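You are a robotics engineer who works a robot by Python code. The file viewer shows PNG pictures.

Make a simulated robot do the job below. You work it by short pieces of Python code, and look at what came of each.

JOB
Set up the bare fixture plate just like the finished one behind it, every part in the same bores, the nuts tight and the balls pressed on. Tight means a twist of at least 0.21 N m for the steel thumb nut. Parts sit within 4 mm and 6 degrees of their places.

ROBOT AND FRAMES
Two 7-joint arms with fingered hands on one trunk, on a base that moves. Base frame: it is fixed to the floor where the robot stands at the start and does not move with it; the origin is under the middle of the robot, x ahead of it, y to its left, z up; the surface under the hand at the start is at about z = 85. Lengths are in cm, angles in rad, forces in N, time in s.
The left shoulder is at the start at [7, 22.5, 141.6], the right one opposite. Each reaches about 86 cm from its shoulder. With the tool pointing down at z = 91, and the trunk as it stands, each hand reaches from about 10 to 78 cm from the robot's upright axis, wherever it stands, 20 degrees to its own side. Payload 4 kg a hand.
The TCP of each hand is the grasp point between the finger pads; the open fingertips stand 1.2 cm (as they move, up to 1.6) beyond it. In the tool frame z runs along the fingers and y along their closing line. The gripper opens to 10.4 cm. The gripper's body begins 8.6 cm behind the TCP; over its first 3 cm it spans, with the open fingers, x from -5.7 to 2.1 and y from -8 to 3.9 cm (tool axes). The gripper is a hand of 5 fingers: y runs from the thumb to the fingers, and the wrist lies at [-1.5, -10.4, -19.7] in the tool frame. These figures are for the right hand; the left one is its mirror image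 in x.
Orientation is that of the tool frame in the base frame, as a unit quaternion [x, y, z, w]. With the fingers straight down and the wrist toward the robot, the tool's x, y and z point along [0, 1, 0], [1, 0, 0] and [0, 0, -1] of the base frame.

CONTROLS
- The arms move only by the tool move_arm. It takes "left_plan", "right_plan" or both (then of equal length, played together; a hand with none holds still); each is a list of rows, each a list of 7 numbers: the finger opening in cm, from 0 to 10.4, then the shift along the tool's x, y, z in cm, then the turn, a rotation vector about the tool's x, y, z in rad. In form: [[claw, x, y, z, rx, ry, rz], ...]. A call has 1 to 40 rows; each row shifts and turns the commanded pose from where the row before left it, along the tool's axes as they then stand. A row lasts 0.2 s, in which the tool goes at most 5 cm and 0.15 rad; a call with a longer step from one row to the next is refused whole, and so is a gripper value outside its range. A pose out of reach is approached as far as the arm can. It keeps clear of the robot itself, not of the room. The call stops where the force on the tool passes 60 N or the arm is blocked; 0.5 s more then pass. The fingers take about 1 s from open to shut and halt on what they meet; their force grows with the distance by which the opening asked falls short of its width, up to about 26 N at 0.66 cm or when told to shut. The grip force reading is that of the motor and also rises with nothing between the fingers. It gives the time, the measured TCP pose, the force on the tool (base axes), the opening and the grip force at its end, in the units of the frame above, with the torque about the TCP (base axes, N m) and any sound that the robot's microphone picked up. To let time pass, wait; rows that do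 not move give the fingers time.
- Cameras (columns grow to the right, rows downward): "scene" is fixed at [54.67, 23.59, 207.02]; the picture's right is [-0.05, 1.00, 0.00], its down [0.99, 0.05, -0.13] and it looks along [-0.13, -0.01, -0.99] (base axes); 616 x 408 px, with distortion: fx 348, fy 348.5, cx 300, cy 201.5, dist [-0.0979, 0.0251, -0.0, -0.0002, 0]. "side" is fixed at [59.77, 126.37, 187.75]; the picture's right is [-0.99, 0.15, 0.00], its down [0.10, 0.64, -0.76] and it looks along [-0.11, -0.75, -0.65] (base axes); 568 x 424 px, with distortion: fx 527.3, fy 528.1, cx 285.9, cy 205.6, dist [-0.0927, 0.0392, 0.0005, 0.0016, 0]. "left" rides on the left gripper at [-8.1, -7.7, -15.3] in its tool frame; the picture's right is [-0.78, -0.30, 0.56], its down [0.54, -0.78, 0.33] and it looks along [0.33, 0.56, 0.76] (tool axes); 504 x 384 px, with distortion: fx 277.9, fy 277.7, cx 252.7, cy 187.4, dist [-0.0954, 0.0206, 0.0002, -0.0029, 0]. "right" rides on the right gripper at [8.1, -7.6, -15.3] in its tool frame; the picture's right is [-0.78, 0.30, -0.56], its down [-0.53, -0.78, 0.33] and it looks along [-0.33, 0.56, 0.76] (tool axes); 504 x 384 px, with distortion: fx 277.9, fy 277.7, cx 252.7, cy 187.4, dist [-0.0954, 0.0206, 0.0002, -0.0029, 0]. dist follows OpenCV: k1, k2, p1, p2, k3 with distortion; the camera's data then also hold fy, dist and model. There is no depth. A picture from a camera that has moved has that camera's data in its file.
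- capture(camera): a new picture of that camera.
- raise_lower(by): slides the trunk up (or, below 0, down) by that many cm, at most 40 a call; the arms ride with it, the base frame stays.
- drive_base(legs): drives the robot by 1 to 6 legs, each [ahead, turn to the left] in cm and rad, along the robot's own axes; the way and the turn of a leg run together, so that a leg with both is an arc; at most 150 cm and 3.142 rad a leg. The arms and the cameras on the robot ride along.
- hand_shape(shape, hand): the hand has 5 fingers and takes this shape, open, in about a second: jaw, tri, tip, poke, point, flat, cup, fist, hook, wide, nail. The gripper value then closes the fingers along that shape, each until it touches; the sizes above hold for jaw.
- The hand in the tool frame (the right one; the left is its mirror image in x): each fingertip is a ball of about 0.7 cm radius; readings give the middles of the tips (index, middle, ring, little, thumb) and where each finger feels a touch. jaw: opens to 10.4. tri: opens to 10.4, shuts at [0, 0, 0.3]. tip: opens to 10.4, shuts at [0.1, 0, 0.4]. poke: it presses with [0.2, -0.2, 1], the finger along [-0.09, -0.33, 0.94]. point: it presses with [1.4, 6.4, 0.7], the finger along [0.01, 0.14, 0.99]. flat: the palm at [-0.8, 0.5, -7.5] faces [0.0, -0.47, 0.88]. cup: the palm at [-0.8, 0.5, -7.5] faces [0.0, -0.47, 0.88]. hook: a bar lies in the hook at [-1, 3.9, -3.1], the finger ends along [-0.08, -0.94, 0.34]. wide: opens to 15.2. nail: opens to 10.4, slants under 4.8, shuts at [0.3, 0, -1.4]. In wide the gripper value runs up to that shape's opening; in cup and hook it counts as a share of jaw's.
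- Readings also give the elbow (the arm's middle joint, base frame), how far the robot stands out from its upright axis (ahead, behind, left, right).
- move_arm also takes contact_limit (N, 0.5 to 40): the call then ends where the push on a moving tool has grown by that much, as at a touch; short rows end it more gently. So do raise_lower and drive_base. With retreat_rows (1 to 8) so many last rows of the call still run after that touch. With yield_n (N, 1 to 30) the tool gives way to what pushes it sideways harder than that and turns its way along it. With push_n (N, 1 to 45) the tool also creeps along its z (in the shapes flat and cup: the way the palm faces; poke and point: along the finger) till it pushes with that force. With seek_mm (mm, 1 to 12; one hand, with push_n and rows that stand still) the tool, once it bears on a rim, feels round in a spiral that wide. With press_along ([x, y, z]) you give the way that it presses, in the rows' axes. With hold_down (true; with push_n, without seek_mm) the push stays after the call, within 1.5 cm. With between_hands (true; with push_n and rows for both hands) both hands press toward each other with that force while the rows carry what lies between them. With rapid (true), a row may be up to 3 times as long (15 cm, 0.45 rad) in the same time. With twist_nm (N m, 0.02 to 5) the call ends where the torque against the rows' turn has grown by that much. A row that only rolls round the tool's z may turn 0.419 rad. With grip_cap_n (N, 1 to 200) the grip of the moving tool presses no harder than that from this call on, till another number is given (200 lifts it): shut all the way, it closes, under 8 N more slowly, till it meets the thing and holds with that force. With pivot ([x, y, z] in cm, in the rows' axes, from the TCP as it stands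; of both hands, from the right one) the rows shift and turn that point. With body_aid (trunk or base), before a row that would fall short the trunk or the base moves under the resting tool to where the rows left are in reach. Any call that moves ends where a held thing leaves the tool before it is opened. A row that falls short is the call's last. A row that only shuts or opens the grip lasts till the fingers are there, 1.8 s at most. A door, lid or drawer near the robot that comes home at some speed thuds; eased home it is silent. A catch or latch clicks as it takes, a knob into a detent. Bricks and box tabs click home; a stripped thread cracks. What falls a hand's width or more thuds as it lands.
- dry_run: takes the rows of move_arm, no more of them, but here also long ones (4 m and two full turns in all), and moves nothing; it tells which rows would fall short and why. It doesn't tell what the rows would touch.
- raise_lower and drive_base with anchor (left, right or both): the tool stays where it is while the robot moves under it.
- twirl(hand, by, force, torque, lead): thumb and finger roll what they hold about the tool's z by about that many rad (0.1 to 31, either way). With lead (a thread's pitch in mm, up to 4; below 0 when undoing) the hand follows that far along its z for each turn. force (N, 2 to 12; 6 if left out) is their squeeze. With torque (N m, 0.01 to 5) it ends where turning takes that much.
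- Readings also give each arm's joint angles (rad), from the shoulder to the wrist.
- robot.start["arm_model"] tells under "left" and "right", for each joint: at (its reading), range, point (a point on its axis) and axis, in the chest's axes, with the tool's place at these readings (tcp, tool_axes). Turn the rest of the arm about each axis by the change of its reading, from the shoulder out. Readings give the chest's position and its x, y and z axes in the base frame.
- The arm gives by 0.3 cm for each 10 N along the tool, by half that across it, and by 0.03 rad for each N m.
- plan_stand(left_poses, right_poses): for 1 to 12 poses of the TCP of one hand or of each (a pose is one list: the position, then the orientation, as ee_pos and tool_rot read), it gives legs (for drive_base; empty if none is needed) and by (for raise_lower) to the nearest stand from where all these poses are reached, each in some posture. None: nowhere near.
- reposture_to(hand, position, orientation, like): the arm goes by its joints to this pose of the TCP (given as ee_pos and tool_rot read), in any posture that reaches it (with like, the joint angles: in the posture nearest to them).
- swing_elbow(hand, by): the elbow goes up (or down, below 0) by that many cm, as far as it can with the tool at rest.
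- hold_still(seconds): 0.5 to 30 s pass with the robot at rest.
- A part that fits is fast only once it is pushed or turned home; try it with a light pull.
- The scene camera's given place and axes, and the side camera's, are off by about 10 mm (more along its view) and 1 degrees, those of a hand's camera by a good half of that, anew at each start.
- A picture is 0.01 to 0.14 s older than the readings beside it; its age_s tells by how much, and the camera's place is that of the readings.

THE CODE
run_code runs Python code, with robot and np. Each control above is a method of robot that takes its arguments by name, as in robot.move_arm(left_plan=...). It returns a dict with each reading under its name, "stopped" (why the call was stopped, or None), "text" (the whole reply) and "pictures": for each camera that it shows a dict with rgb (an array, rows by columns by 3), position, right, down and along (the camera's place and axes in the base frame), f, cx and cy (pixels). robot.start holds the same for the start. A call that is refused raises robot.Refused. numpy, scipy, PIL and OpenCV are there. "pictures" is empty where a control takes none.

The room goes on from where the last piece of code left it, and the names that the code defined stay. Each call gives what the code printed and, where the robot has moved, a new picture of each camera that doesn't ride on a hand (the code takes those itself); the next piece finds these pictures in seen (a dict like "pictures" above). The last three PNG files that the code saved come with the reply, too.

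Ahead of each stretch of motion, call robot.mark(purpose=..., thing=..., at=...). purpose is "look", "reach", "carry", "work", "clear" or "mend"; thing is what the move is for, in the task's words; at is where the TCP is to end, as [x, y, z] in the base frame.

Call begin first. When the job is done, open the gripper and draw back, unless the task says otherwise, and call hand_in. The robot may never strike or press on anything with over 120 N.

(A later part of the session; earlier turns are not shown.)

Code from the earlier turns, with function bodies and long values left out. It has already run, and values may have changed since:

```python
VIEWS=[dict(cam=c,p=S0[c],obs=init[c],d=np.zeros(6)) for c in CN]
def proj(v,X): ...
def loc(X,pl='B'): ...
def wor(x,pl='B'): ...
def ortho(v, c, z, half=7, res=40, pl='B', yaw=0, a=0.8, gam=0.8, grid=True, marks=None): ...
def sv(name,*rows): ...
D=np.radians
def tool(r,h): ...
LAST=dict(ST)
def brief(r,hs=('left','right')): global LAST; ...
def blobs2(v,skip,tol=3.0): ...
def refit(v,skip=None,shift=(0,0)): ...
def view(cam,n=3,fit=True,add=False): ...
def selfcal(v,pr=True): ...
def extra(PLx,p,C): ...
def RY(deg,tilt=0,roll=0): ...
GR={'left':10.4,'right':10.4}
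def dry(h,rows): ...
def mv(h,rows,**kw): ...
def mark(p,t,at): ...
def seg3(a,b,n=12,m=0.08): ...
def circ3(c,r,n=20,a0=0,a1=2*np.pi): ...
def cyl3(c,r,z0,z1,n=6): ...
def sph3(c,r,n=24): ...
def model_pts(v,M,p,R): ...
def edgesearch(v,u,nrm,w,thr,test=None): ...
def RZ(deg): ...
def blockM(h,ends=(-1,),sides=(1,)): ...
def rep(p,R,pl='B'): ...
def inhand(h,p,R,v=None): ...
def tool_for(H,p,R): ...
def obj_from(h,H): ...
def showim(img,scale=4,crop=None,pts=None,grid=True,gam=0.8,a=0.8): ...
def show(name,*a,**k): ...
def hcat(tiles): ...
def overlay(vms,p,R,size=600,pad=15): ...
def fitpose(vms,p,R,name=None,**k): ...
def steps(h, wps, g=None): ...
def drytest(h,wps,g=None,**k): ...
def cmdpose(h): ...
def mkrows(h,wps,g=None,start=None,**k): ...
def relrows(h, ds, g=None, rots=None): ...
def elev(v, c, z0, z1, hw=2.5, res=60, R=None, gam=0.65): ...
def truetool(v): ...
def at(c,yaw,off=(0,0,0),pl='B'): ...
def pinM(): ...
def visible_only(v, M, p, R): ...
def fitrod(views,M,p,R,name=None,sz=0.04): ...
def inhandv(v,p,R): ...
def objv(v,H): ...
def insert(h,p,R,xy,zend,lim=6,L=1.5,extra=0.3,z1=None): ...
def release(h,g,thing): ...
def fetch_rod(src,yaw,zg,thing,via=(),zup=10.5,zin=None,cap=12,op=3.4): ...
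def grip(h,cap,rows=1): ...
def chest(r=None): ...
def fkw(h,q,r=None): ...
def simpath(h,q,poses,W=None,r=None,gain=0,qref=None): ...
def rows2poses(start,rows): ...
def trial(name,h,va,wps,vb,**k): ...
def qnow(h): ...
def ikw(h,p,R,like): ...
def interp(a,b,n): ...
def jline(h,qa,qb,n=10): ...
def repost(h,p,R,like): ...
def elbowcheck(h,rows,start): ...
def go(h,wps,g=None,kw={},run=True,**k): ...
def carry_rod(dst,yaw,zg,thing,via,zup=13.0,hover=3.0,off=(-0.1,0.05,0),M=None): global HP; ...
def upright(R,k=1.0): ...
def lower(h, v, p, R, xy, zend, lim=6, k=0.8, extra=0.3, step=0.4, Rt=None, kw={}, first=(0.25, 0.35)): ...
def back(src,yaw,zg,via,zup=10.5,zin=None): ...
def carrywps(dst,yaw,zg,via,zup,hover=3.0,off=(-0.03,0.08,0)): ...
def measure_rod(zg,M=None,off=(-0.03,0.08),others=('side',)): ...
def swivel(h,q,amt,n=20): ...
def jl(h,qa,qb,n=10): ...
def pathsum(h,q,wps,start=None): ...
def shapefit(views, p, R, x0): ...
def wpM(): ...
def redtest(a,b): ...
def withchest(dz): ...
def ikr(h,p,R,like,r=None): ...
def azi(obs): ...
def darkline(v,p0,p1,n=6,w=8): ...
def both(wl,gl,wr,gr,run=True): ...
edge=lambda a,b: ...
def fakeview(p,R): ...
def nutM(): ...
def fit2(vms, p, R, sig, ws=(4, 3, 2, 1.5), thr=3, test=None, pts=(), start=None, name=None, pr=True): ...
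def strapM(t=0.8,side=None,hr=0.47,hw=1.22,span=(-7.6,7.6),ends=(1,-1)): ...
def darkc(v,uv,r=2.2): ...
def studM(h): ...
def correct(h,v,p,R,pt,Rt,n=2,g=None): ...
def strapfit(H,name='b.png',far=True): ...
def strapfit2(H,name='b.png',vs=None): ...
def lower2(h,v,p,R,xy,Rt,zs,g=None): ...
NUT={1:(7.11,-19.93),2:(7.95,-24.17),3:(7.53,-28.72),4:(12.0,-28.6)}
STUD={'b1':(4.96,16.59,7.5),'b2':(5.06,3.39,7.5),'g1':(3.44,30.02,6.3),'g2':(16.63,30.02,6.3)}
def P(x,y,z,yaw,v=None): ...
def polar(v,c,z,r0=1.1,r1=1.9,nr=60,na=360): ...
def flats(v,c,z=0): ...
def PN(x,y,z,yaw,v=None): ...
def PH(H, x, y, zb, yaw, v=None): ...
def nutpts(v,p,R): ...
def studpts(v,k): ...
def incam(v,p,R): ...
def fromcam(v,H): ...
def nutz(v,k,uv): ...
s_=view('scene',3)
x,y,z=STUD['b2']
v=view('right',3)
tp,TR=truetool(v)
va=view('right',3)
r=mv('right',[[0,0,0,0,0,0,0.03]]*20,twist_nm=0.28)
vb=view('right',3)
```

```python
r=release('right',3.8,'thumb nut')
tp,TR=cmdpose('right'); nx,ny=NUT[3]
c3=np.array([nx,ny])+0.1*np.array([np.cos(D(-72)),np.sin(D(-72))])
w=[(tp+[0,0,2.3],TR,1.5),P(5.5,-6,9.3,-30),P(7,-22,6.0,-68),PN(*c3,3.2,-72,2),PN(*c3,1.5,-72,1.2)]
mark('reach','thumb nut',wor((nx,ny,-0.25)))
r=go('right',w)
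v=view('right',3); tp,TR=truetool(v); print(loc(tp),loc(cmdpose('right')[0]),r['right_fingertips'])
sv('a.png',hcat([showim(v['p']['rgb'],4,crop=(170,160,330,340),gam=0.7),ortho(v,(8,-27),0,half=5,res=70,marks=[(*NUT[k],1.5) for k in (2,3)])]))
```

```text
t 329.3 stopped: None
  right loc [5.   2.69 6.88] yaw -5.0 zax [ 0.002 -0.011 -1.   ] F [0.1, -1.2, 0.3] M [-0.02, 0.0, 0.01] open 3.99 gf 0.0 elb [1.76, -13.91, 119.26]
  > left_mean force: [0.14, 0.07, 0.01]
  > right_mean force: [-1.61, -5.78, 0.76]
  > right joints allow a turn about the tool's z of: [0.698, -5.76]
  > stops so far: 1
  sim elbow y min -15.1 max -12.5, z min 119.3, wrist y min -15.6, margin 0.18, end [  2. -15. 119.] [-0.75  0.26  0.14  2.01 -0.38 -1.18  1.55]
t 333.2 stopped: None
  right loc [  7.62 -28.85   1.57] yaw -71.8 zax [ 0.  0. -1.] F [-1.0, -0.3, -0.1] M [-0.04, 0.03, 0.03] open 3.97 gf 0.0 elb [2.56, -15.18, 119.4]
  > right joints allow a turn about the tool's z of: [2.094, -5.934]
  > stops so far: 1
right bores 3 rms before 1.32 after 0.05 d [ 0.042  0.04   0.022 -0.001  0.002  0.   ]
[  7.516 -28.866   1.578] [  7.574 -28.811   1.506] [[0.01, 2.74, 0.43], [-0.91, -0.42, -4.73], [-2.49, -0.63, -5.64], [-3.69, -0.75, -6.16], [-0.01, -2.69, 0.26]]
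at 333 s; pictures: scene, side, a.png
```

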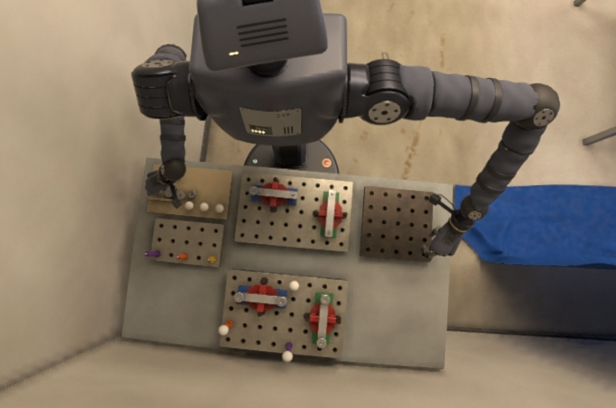

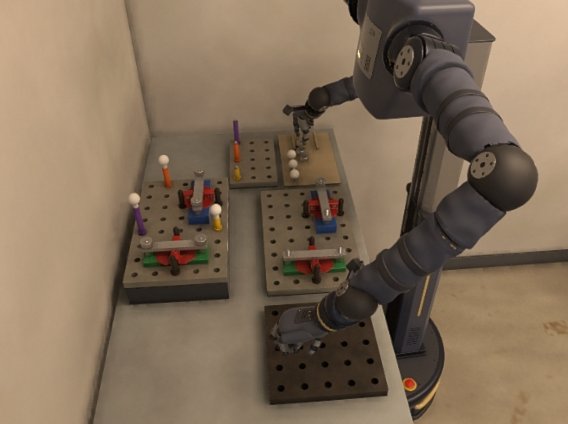

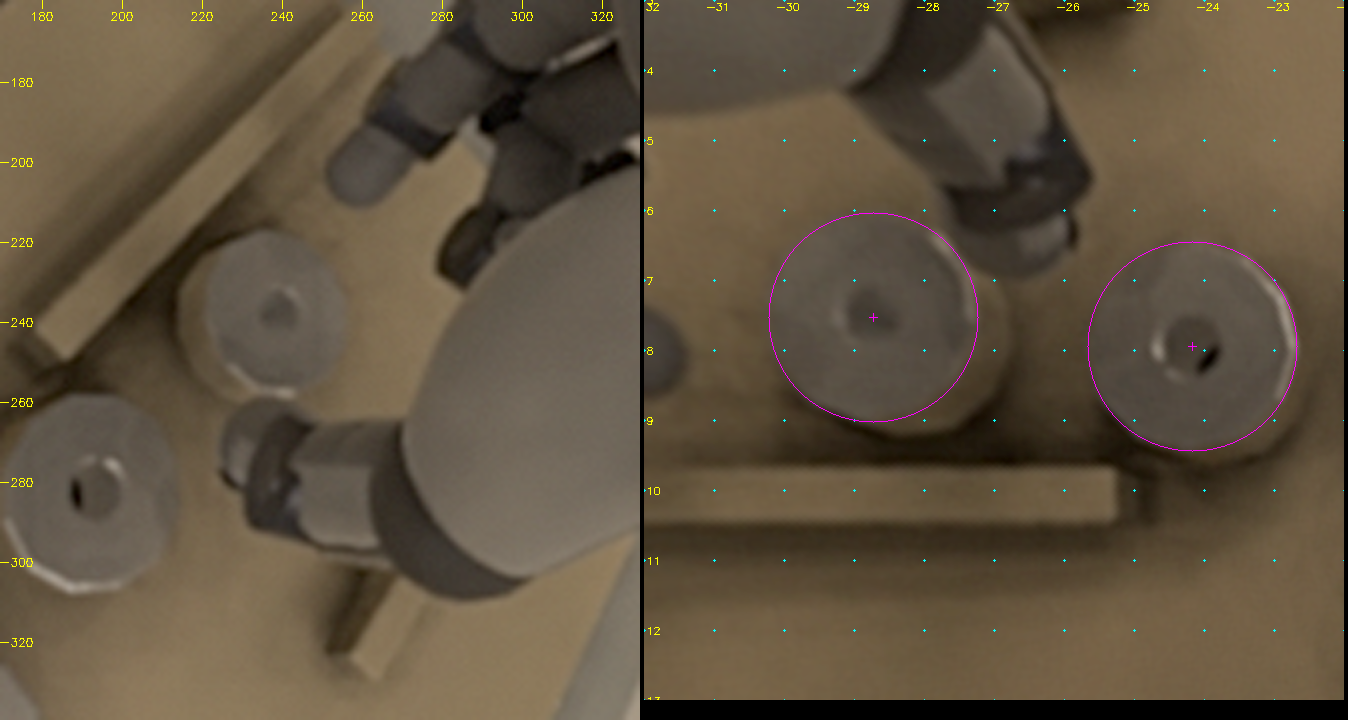

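```python
r=mv('right',relrows('right',[(0,0,-0.5),(0,0,-0.5),(0,0,-0.45),(-0.02,0.06,-0.35)]),contact_limit=5)
if not r['stopped']:
    r=grip('right',10)
    v=view('right',3); tp,TR=truetool(v); print(loc(tp))
    p,R=fit2([(v,nutM())],wor((*NUT[3],-1.6)),RZ(0),(.15,.15,.03,.02,.02,1e-3),name='b.png'); rep(p,R); Hn=inhandv(v,p,R); print(Hn[0]); vg=v; Hc=incam(v,p,R)
```

```text
t 334.5 stopped: None
  right loc [  7.64 -28.85  -0.26] yaw -71.8 zax [ 0.  0. -1.] F [0.7, -0.2, 0.6] M [0.02, -0.02, 0.02] open 3.97 gf 0.1 elb [2.84, -15.38, 118.82]
  > right joints allow a turn about the tool's z of: [4.014, -5.934]
  > stops so far: 1
t 336.0 stopped: None
  right loc [  7.62 -28.85  -0.3 ] yaw -71.8 zax [ 0.  0. -1.] F [0.3, 0.3, 0.0] M [-0.02, -0.01, -0.02] open 2.37 gf 9.8 elb [2.84, -15.38, 118.82]
  > left_mean force: [-0.1, -0.24, -0.17]
  > right_mean force: [0.14, -0.18, -0.01]
  > right_touch: [[0.09, 1.32, 0.41], -, -, -, [0.08, -1.45, 0.25]]
  > right joints allow a turn about the tool's z of: [4.014, -5.934]
  > stops so far: 1
[[0.05, 1.7, 0.4], [-0.89, -0.49, -5.18], [-2.51, -0.72, -6.05], [-3.63, -0.73, -6.54], [0.03, -1.95, 0.32]]
right bores 3 rms before 0.89 after 0.04 d [ 0.017  0.039  0.019 -0.001  0.    -0.001]
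[  7.556 -28.849  -0.312]
fit [-0.034  0.077  0.001 -0.003 -0.002  0.   ] sd [0.03  0.035 0.029 0.014 0.016 0.001] n [42] med 0.46
obj loc [  7.5  -28.64  -1.6 ] yaw 0.00 up [-0.002  0.003  1.   ]
[ 0.008 -0.214  1.287]
at 336 s; pictures: scene, side, b.png
```

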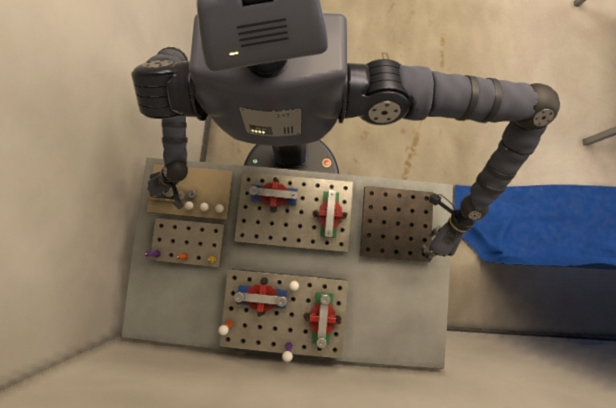

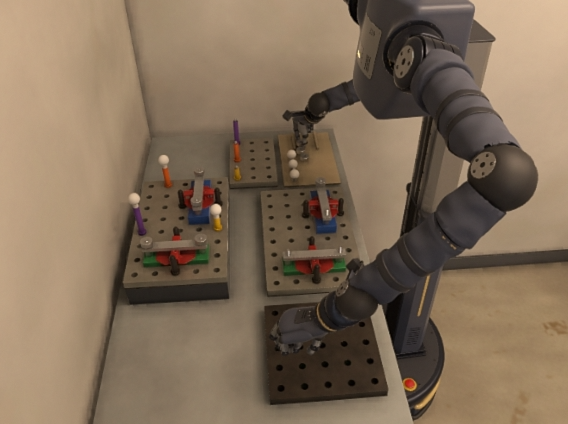

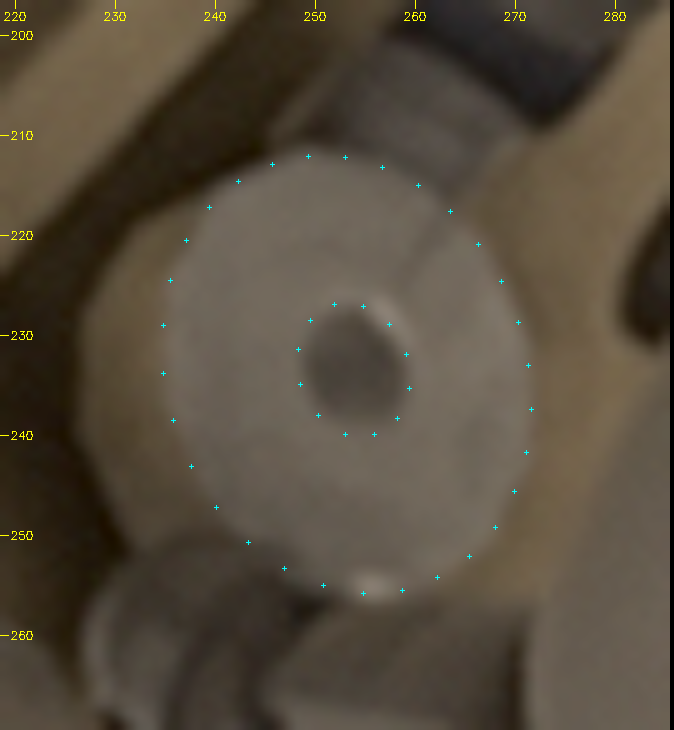

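```python
Hn=(np.array([0.04,-0.1,1.29]),Hn[1])
tp,TR=cmdpose('right'); x,y,z=STUD['b1']
w=[(tp+[0,0,2.0],TR,1.2),(tp+[0,0,4.8],TR,2.5),P(7.5,-14,8.8,-45),P(8,3,10.2,-5),PH(Hn,x+0.5,y-3,8.8,17,2.5),PH(Hn,x,y,8.55,20,1.5)]
mark('carry','thumb nut',w[-1][0]-[0,0,2])
r=go('right',w)
def hovercheck(k):
    v=view('right',3,add=True); tp,TR=truetool(v); print('tool',loc(tp)); p,R=fromcam(v,Hc); rep(p,R)
    d_=view('side',4); u=proj(d_,p)[0]
    sv('a.png',hcat([showim(v['p']['rgb'],9,crop=(208,200,285,270),pts=np.r_[nutpts(v,p,R)[:32],studpts(v,k)[:6]],gam=0.6,a=1.2),showim(d_['p']['rgb'],14,crop=(u[0]-22,u[1]-22,u[0]+22,u[1]+22),pts=np.r_[nutpts(d_,p,R)[:24:2],studpts(d_,k)[:4]])]))
    return v,p,R
v,p,R=hovercheck('b1')
```

```text
sim elbow y min -15.8 max -9.2, z min 114.5, wrist y min -15.6, margin 0.17, end [  8.  -9. 115.] [-0.51  0.15 -0.98  2.12 -0.73 -1.18  0.67]
t 340.3 stopped: None
  right loc [ 5.03 16.66  9.73] yaw 19.8 zax [ 0.002 -0.004 -1.   ] F [-0.7, 0.0, 0.2] M [0.04, -0.01, 0.01] open 2.36 gf 10.3 elb [7.47, -9.21, 114.47]
  > right_touch: [[0.12, 1.32, 0.44], -, -, -, [0.0, -1.55, 0.35]]
  > right joints allow a turn about the tool's z of: [0.349, -4.887]
  > stops so far: 1
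right bores 12 rms before 1.57 after 0.09 d [ 0.1   -0.052  0.123  0.001  0.002  0.002]
tool [ 5.217 16.624  9.731]
obj loc [ 4.92 16.53  8.45] yaw 91.53 up [-0.008  0.     1.   ]
at 340 s; pictures: scene, side, a.png
```

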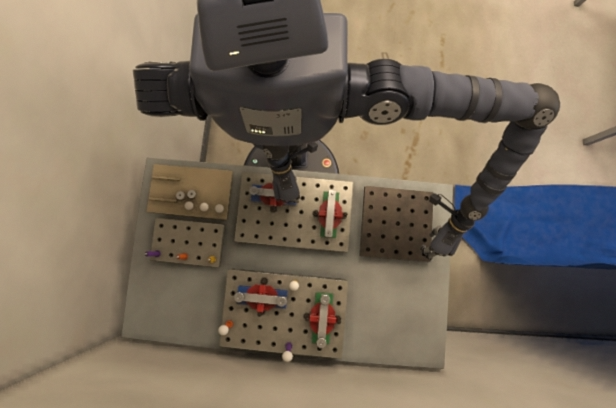

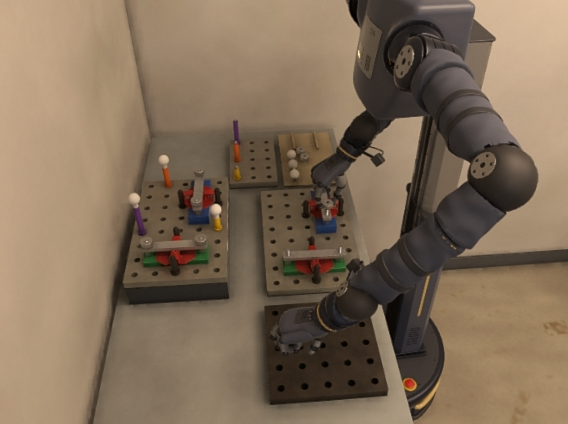

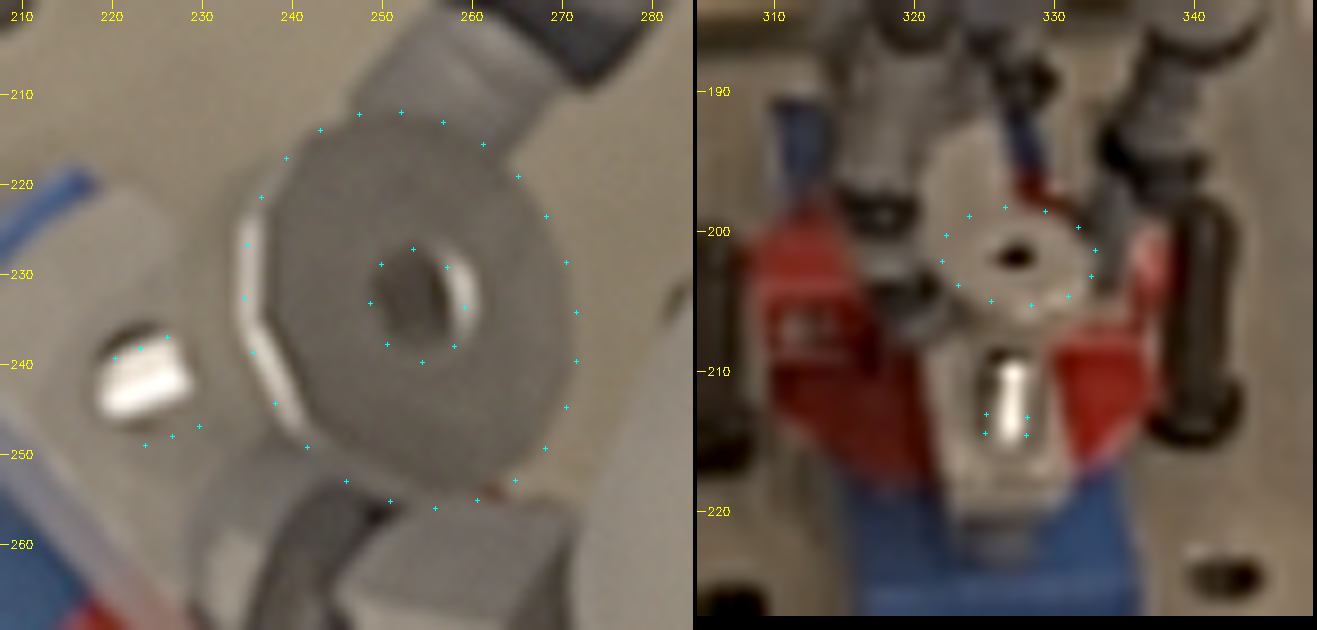

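```python
x,y,z=STUD['b1']
sv('a.png',[ortho(v,(x,y),5.7,half=2,res=120,gam=0.6,a=1.2,marks=[(x,y,0.4),(x,y,0.5)]),ortho(VIEWS[-3],(5.06,3.39),5.7,half=2,res=120,gam=0.6,a=1.2,marks=[(5.06,3.39,0.4),(5.06,3.39,0.5)]),ortho(VIEWS[-3],(x,y),5.7,half=2,res=120,gam=0.6,a=1.2,marks=[(x,y,0.4),(x,y,0.5)])])
show('b.png',v['p']['rgb'],2)
```

```text
at 340 s; pictures: a.png, b.png
```

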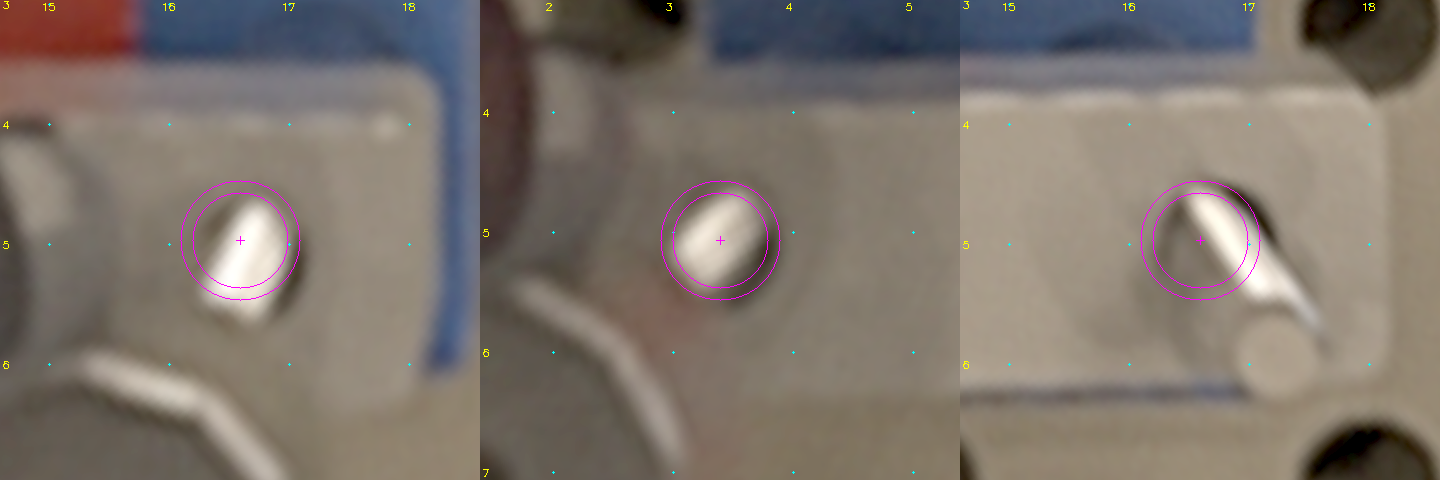

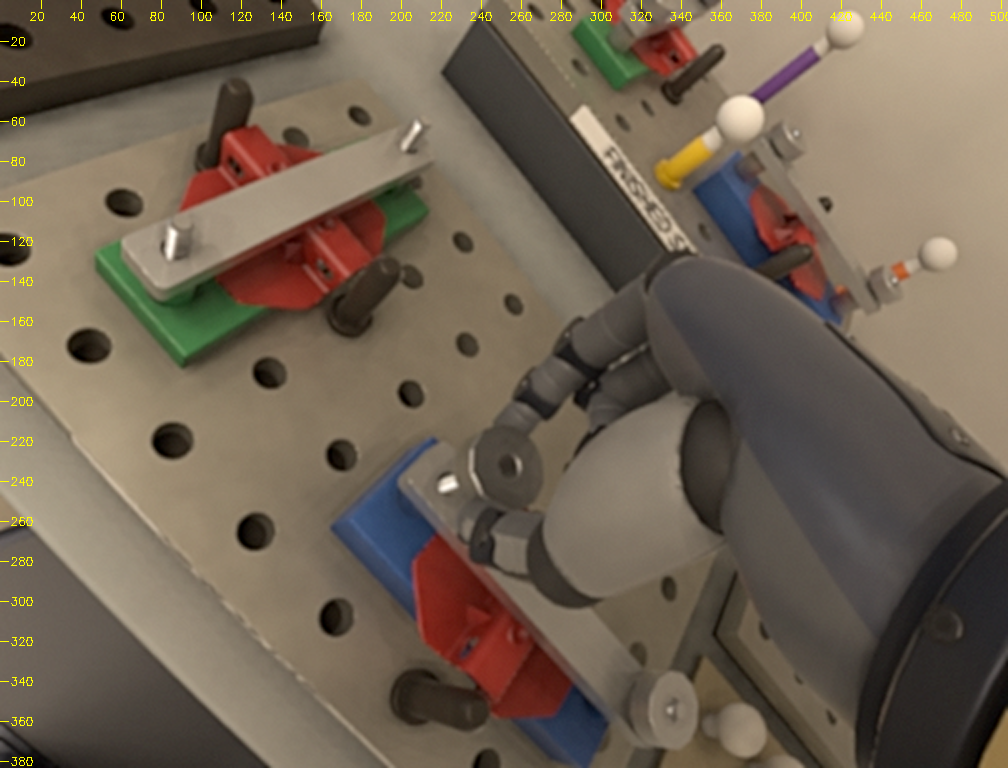

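```python
STUD['b1']=(5.08,16.62,7.5)
mark('carry','thumb nut',wor((5.15,16.65,7.6)))
r=mv('right',relrows('right',[(0.15,0.08,-0.3)]+[(0,0,-0.25)]*8),contact_limit=3)
v,p,R=hovercheck('b1')
```

```text
t 342.9 stopped: stopped in row 9 (right hand): the force on the tool changed by as much as was asked; the commanded pose now lies on the row's line, as far along as the tool got
  right loc [ 5.09 16.58  7.72] yaw 19.8 zax [ 0.    -0.003 -1.   ] F [-0.8, 0.0, 0.3] M [0.03, -0.02, 0.0] open 2.28 gf 10.0 elb [8.02, -9.51, 114.27]
  > right_touch: [[0.06, 1.31, 0.42], -, -, -, [0.11, -1.46, 0.28]]
  > right joints allow a turn about the tool's z of: [0.349, -4.538]
  > stops so far: 1
  > stopped in row 9 (right hand): the force on the tool changed by as much as was asked; the commanded pose now lies on the row's line, as far along as the tool got
right bores 14 rms before 0.76 after 0.11 d [-0.075 -0.009  0.014 -0.001 -0.001 -0.001]
tool [ 5.033 16.618  7.661]
obj loc [ 5.08 16.55  6.43] yaw 91.60 up [-0.006 -0.002  1.   ]
at 343 s; pictures: scene, side, a.png
```

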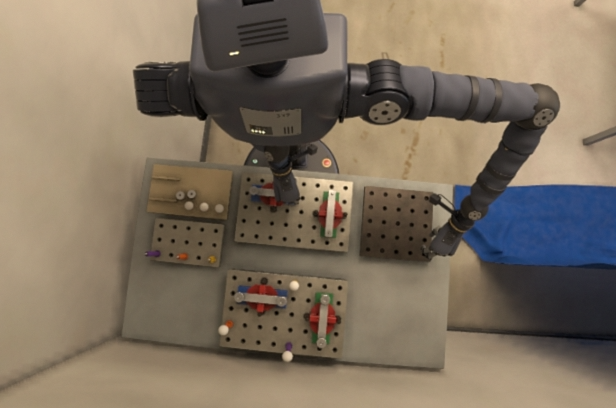

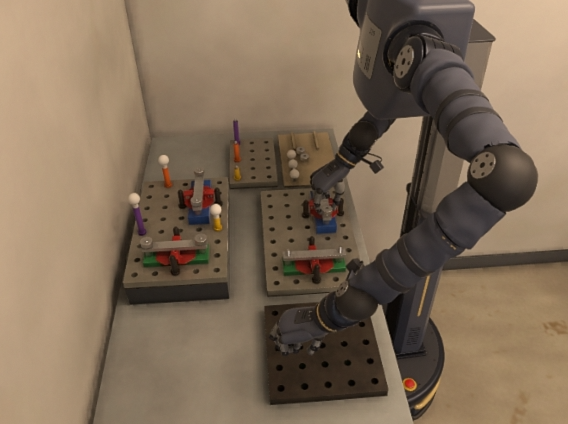

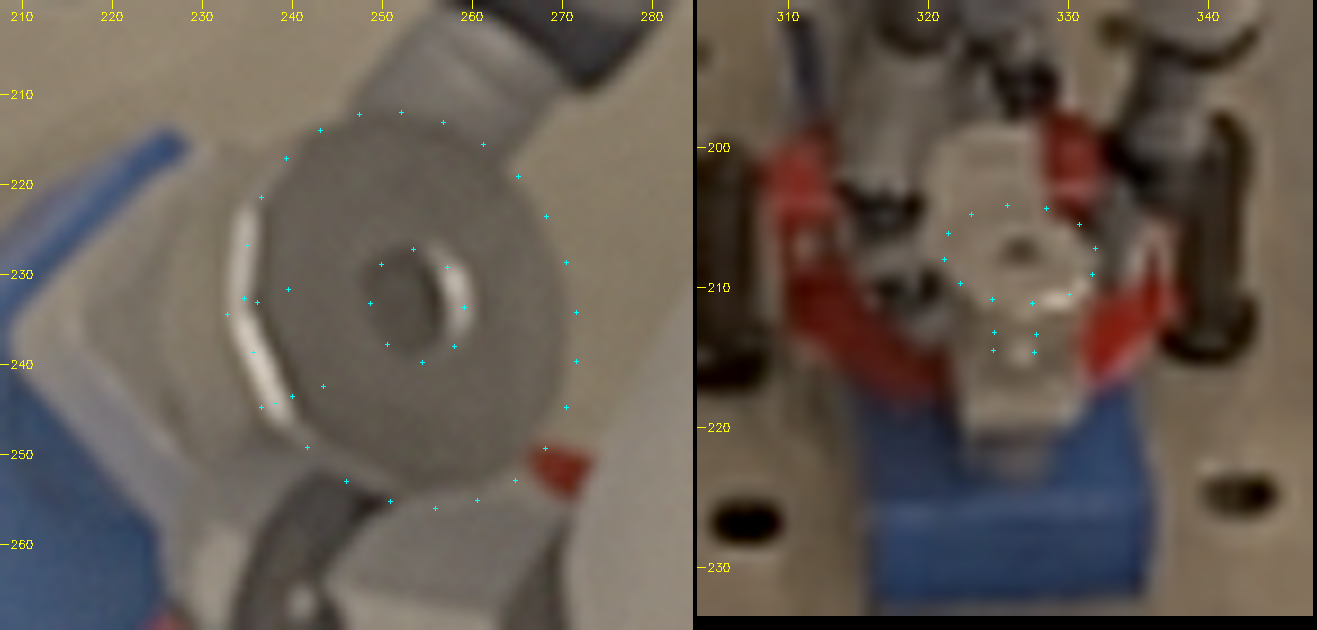

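```python
def tw(by,torque,force=8,lead=2.0):
    r=robot.twirl(hand='right',by=by,force=force,torque=torque,lead=lead); brief(r,('right',)); print(r['right_fingertips']); GR['right']=r['right_opening']; return r
def nutview(k,zt):
    v=view('right',3); tp,TR=truetool(v); print('tool',loc(tp),'cmd',loc(cmdpose('right')[0])); x,y,z=STUD[k]
    sv('a.png',hcat([showim(v['p']['rgb'],6,crop=(200,180,310,290),gam=0.6,a=1.2),ortho(v,(x,y),zt,half=3,res=110,gam=0.5,a=1.5,marks=[(x,y,1.48),(x,y,0.42)])])); return v
mark('work','thumb nut',tool(LAST,'right')[0]-[0,0,0.65])
r=tw(24,0.08)
v=nutview('b1',7.33)
```

```text
t 396.4 stopped: the twist at the wrist rose to the torque asked for
  right loc [ 5.22 16.73  7.12] yaw 19.8 zax [ 0.    -0.003 -1.   ] F [-0.1, -0.4, 0.8] M [0.01, -0.01, 0.0] open 3.12 gf 0.1 elb [7.95, -9.36, 114.57]
  > stops so far: 1
  > fingers rolled: 20.316
  > strokes: 27
  > stopped: the twist at the wrist rose to the torque asked for
[[-0.04, 2.12, 0.39], [-0.83, -0.26, -5.09], [-2.46, -0.67, -5.93], [-3.7, -0.67, -6.51], [0.29, -2.46, 0.31]]
right bores 10 rms before 0.63 after 0.10 d [0.064 0.04  0.03  0.    0.    0.001]
tool [ 5.255 16.664  7.127] cmd [ 5.279 16.688  7.108]
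at 396 s; pictures: scene, side, a.png
```

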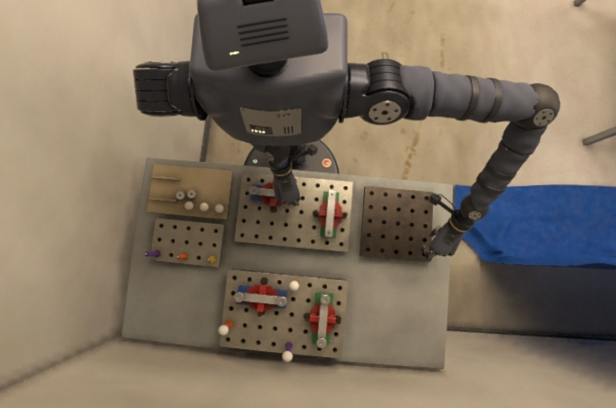

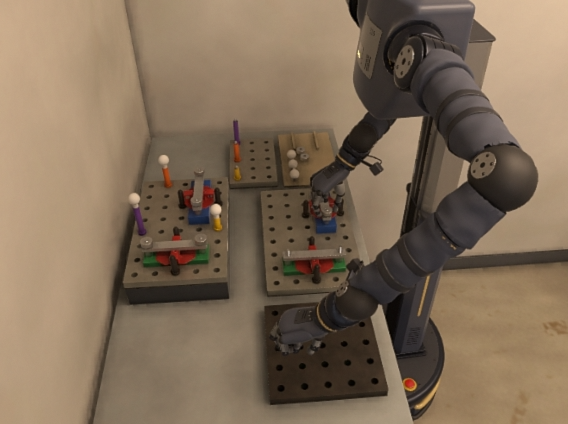

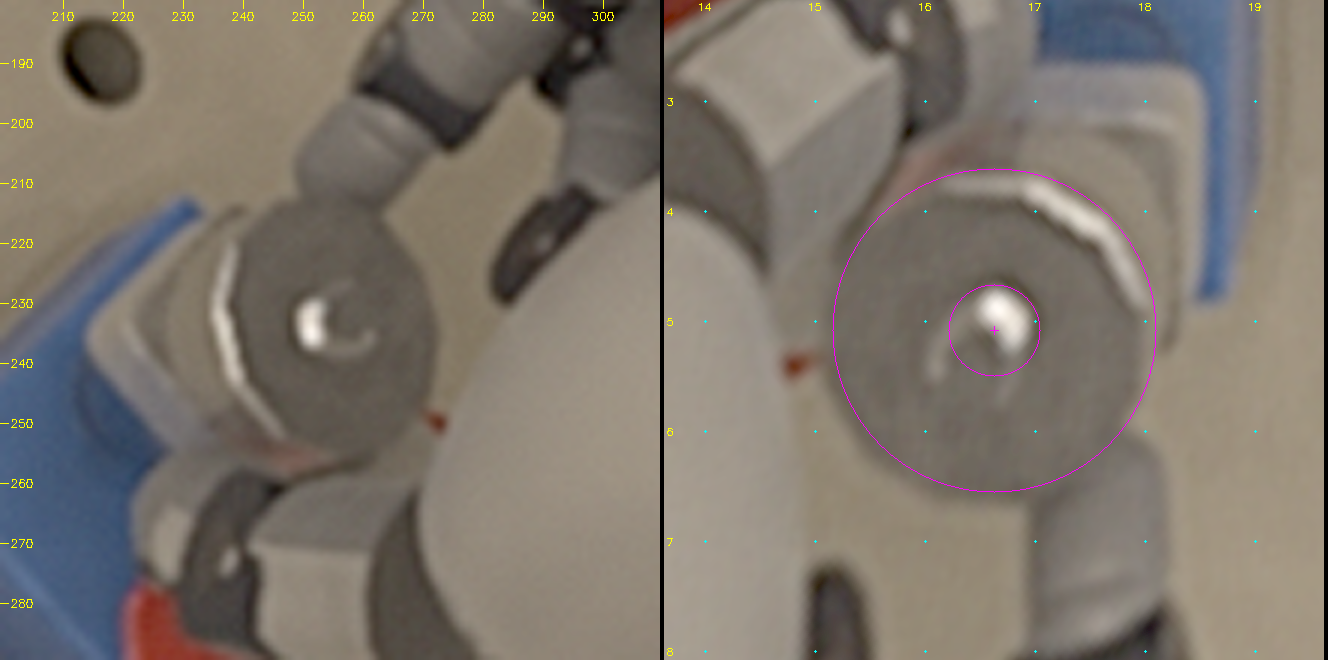

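```python
def tighten(k,yaw0,zt,nrow=26,tq=0.29,wind=True):
    global va,vb
    x,y,z=STUD[k]
    mark('work','thumb nut',wor((x,y,zt-0.33)))
    if wind: r=go('right',[PN(x,y,zt-0.33,yaw0)],g=3.9,gspan=(0,0.1))
    r=grip('right',200); va=view('right',3)
    r=mv('right',[[0,0,0,0,0,0,0.03]]*nrow,twist_nm=tq); print(r['right_fingertips'])
    vb=view('right',3)
    sv('a.png',[ortho(w,(x,y),zt,half=2.6,res=110,gam=0.5,a=1.5,marks=[(x,y,1.48),(x,y,0.42)]) for w in (va,vb)])
    return r
STUD['b1']=(5.1,16.6,7.5)
r=tighten('b1',48,7.35)
```

```text
sim elbow y min -15.8 max -9.8, z min 113.2, wrist y min 11.7, margin 0.41, end [ 15. -16. 113.] [-0.28  0.35 -1.04  2.1  -0.28 -1.04  0.35]
t 398.1 stopped: None
  right loc [ 5.05 16.56  6.96] yaw 48.0 zax [ 0.001 -0.003 -1.   ] F [0.8, 0.5, -1.1] M [0.01, -0.02, 0.0] open 3.82 gf 0.0 elb [14.84, -15.41, 113.29]
  > right joints allow a turn about the tool's z of: [0.873, -4.014]
  > stops so far: 1
t 399.4 stopped: None
  right loc [ 4.72 16.9   6.94] yaw 48.0 zax [-0.003  0.003 -1.   ] F [-3.3, 2.7, -0.2] M [0.07, 0.01, 0.01] open 2.35 gf 25.5 elb [14.94, -15.48, 113.28]
  > left_mean force: [0.03, -0.05, 0.09]
  > right_mean force: [-0.82, 0.69, 0.08]
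  > right_touch: [[-0.08, 1.62, 0.71], -, -, -, [-0.13, -1.32, 0.17]]
  > right joints allow a turn about the tool's z of: [0.873, -4.014]
  > stops so far: 1
[[0.15, 1.64, 0.32], [-0.78, -0.44, -5.18], [-2.52, -0.72, -5.92], [-3.62, -0.81, -6.63], [0.22, -1.69, 0.28]]
right bores 14 rms before 1.10 after 0.07 d [0.052 0.031 0.201 0.002 0.002 0.001]
t 404.3 stopped: stopped in row 15 (right hand): the torque grew by the amount asked; the commanded pose is now the measured one
  right loc [ 4.9  17.75  7.12] yaw 24.8 zax [-0.003  0.017 -1.   ] F [4.2, 9.4, 0.0] M [-0.01, 0.02, 0.04] open 1.82 gf 26.4 elb [8.72, -9.84, 114.14]
  > right_touch: [[0.12, 0.34, 0.1], -, -, -, -]
  > right joints allow a turn about the tool's z of: [0.524, -4.363]
  > stops so far: 1
  > stopped in row 15 (right hand): the torque grew by the amount asked; the commanded pose is now the measured one
[[0.21, 0.59, 0.0], [-0.81, -0.35, -5.82], [-2.44, -0.35, -6.64], [-3.74, -0.51, -7.05], [0.75, 0.19, -0.57]]
right bores 11 rms before 1.00 after 0.09 d [-0.073  0.037 -0.117  0.001 -0.    -0.001]
at 404 s; pictures: scene, side, a.png
```

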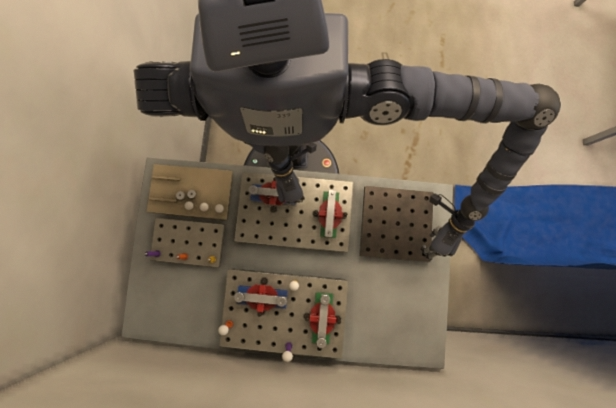

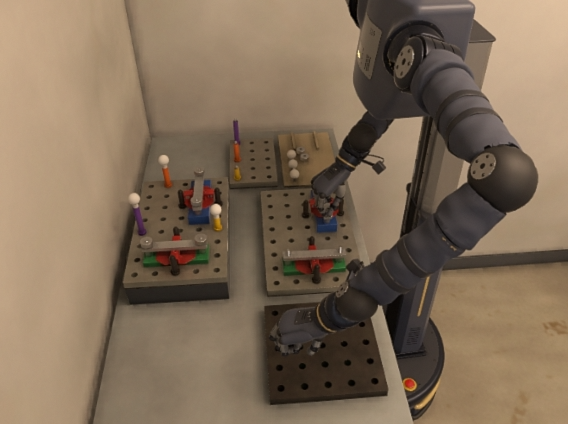

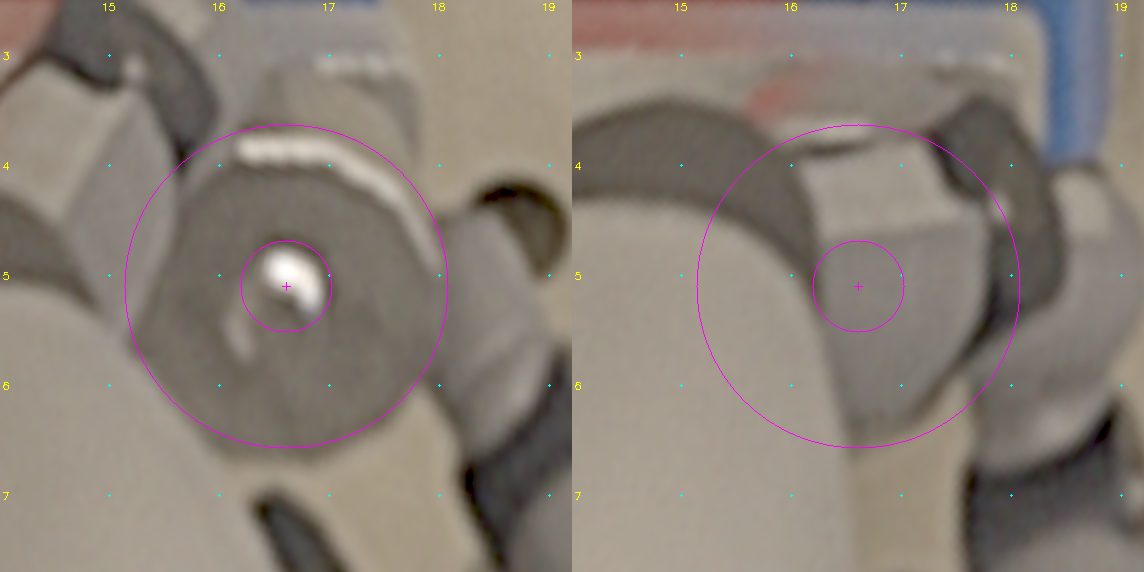

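```python
tp,TR=cmdpose('right'); nx,ny=NUT[1]
mark('clear','thumb nut',tp+[0,0,2.8])
r=mv('right',relrows('right',[(0.25,0.55,0.3),(0,0.2,1.0),(0,0,1.4)]),grip_cap_n=10)
v=view('right',3); x,y,z=STUD['b1']
sv('a.png',hcat([showim(v['p']['rgb'],2,gam=0.7),ortho(v,(x,y),7.35,half=3,res=110,gam=0.5,a=1.5,marks=[(x,y,1.48),(x,y,0.42)])]))
w=[P(7,3,10.0,-10),P(7,-10,8.0,-40),PN(nx,ny,4.5,-46,2),PN(nx,ny,3.0,-46,1.2)]
go('right',w,g=3.8,run=False)
```

```text
t 405.5 stopped: stopped in row 3 (right hand): the held thing left the tool; the commanded pose is now the measured one
  right loc [ 5.15 17.85  8.79] yaw 24.5 zax [-0.008  0.01  -1.   ] F [0.0, 0.2, -0.4] M [0.0, -0.02, -0.01] open 0.46 gf 12.3 elb [8.42, -9.28, 114.18]
  > right joints allow a turn about the tool's z of: [0.349, -4.363]
  > stops so far: 1
  > stopped in row 3 (right hand): the held thing left the tool; the commanded pose is now the measured one
right bores 18 rms before 0.60 after 0.11 d [-0.033  0.073 -0.052 -0.     0.001 -0.001]
  sim elbow y min -18.0 max -9.5, z min 114.5, wrist y min -9.5, margin 0.21, end [  1. -18. 122.] [-0.87  0.37 -0.11  2.13 -0.53 -1.05  1.47]
   17 rows every row is in reach
at 406 s; pictures: scene, side, a.png
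```

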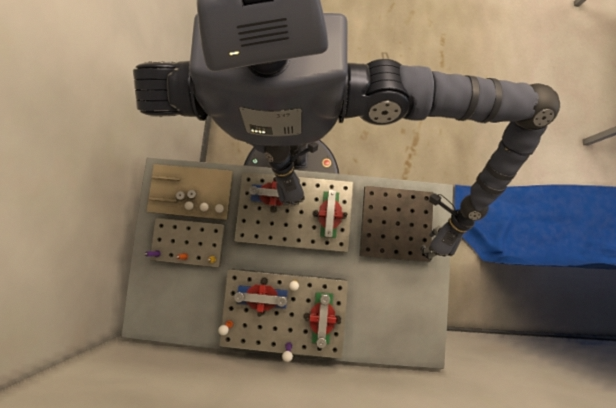

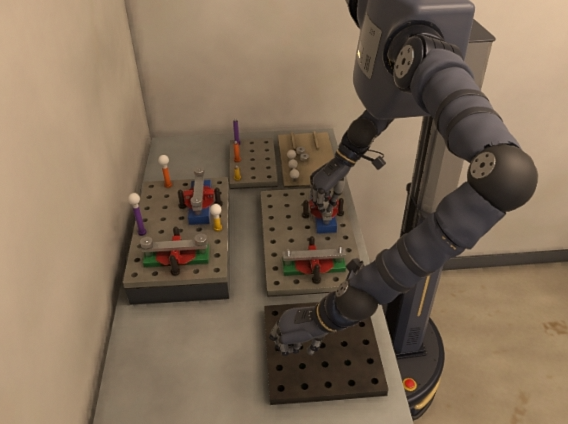

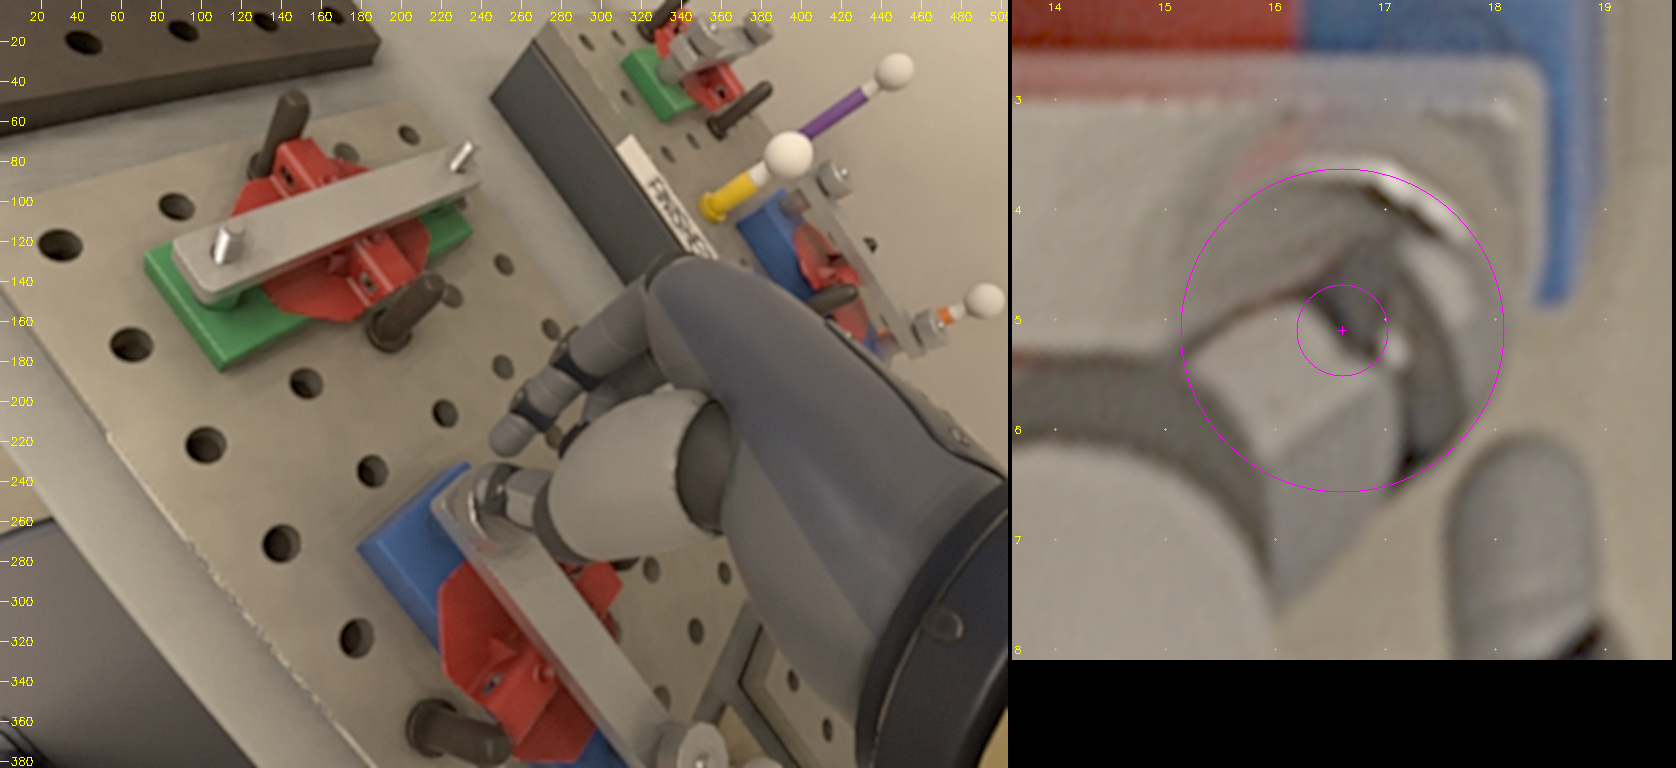

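```python
tp,TR=cmdpose('right'); nx,ny=NUT[1]
w=[(tp+[0,0,1.3],TR,1.5),P(7.5,3,10.0,-10),P(7,-10,8.0,-40),PN(nx,ny,4.0,-46,2),PN(nx,ny,1.6,-46,1.2)]
mark('reach','thumb nut',wor((nx,ny,-0.25)))
r=go('right',w,g=3.7,gspan=(0.15,0.6))
v=view('right',3); tp,TR=truetool(v); print(loc(tp),loc(cmdpose('right')[0]),r['right_fingertips'])
sv('a.png',hcat([showim(v['p']['rgb'],4,crop=(170,130,340,310),gam=0.7),ortho(v,(8,-21),0,half=5,res=70,marks=[(*NUT[k],1.5) for k in (1,2)])]))
```

```text
sim elbow y min -17.8 max -9.1, z min 114.2, wrist y min -9.5, margin 0.21, end [  1. -17. 122.] [-0.85  0.35 -0.11  2.08 -0.55 -1.02  1.48]
t 409.7 stopped: None
  right loc [  7.19 -20.1    1.61] yaw -45.6 zax [ 0.001  0.003 -1.   ] F [0.0, -0.4, 0.2] M [0.02, 0.01, 0.0] open 3.51 gf 0.1 elb [1.48, -19.8, 122.37]
  > right joints allow a turn about the tool's z of: [1.396, -5.934]
  > stops so far: 1
right bores 8 rms before 0.70 after 0.06 d [-0.032  0.08  -0.066 -0.     0.    -0.001]
[  7.111 -20.029   1.623] [  7.082 -19.973   1.6  ] [[0.08, 2.6, 0.42], [-0.88, -0.39, -4.68], [-2.57, -0.69, -5.51], [-3.5, -0.82, -6.28], [-0.04, -2.61, 0.28]]
at 410 s; pictures: scene, side, a.png
```

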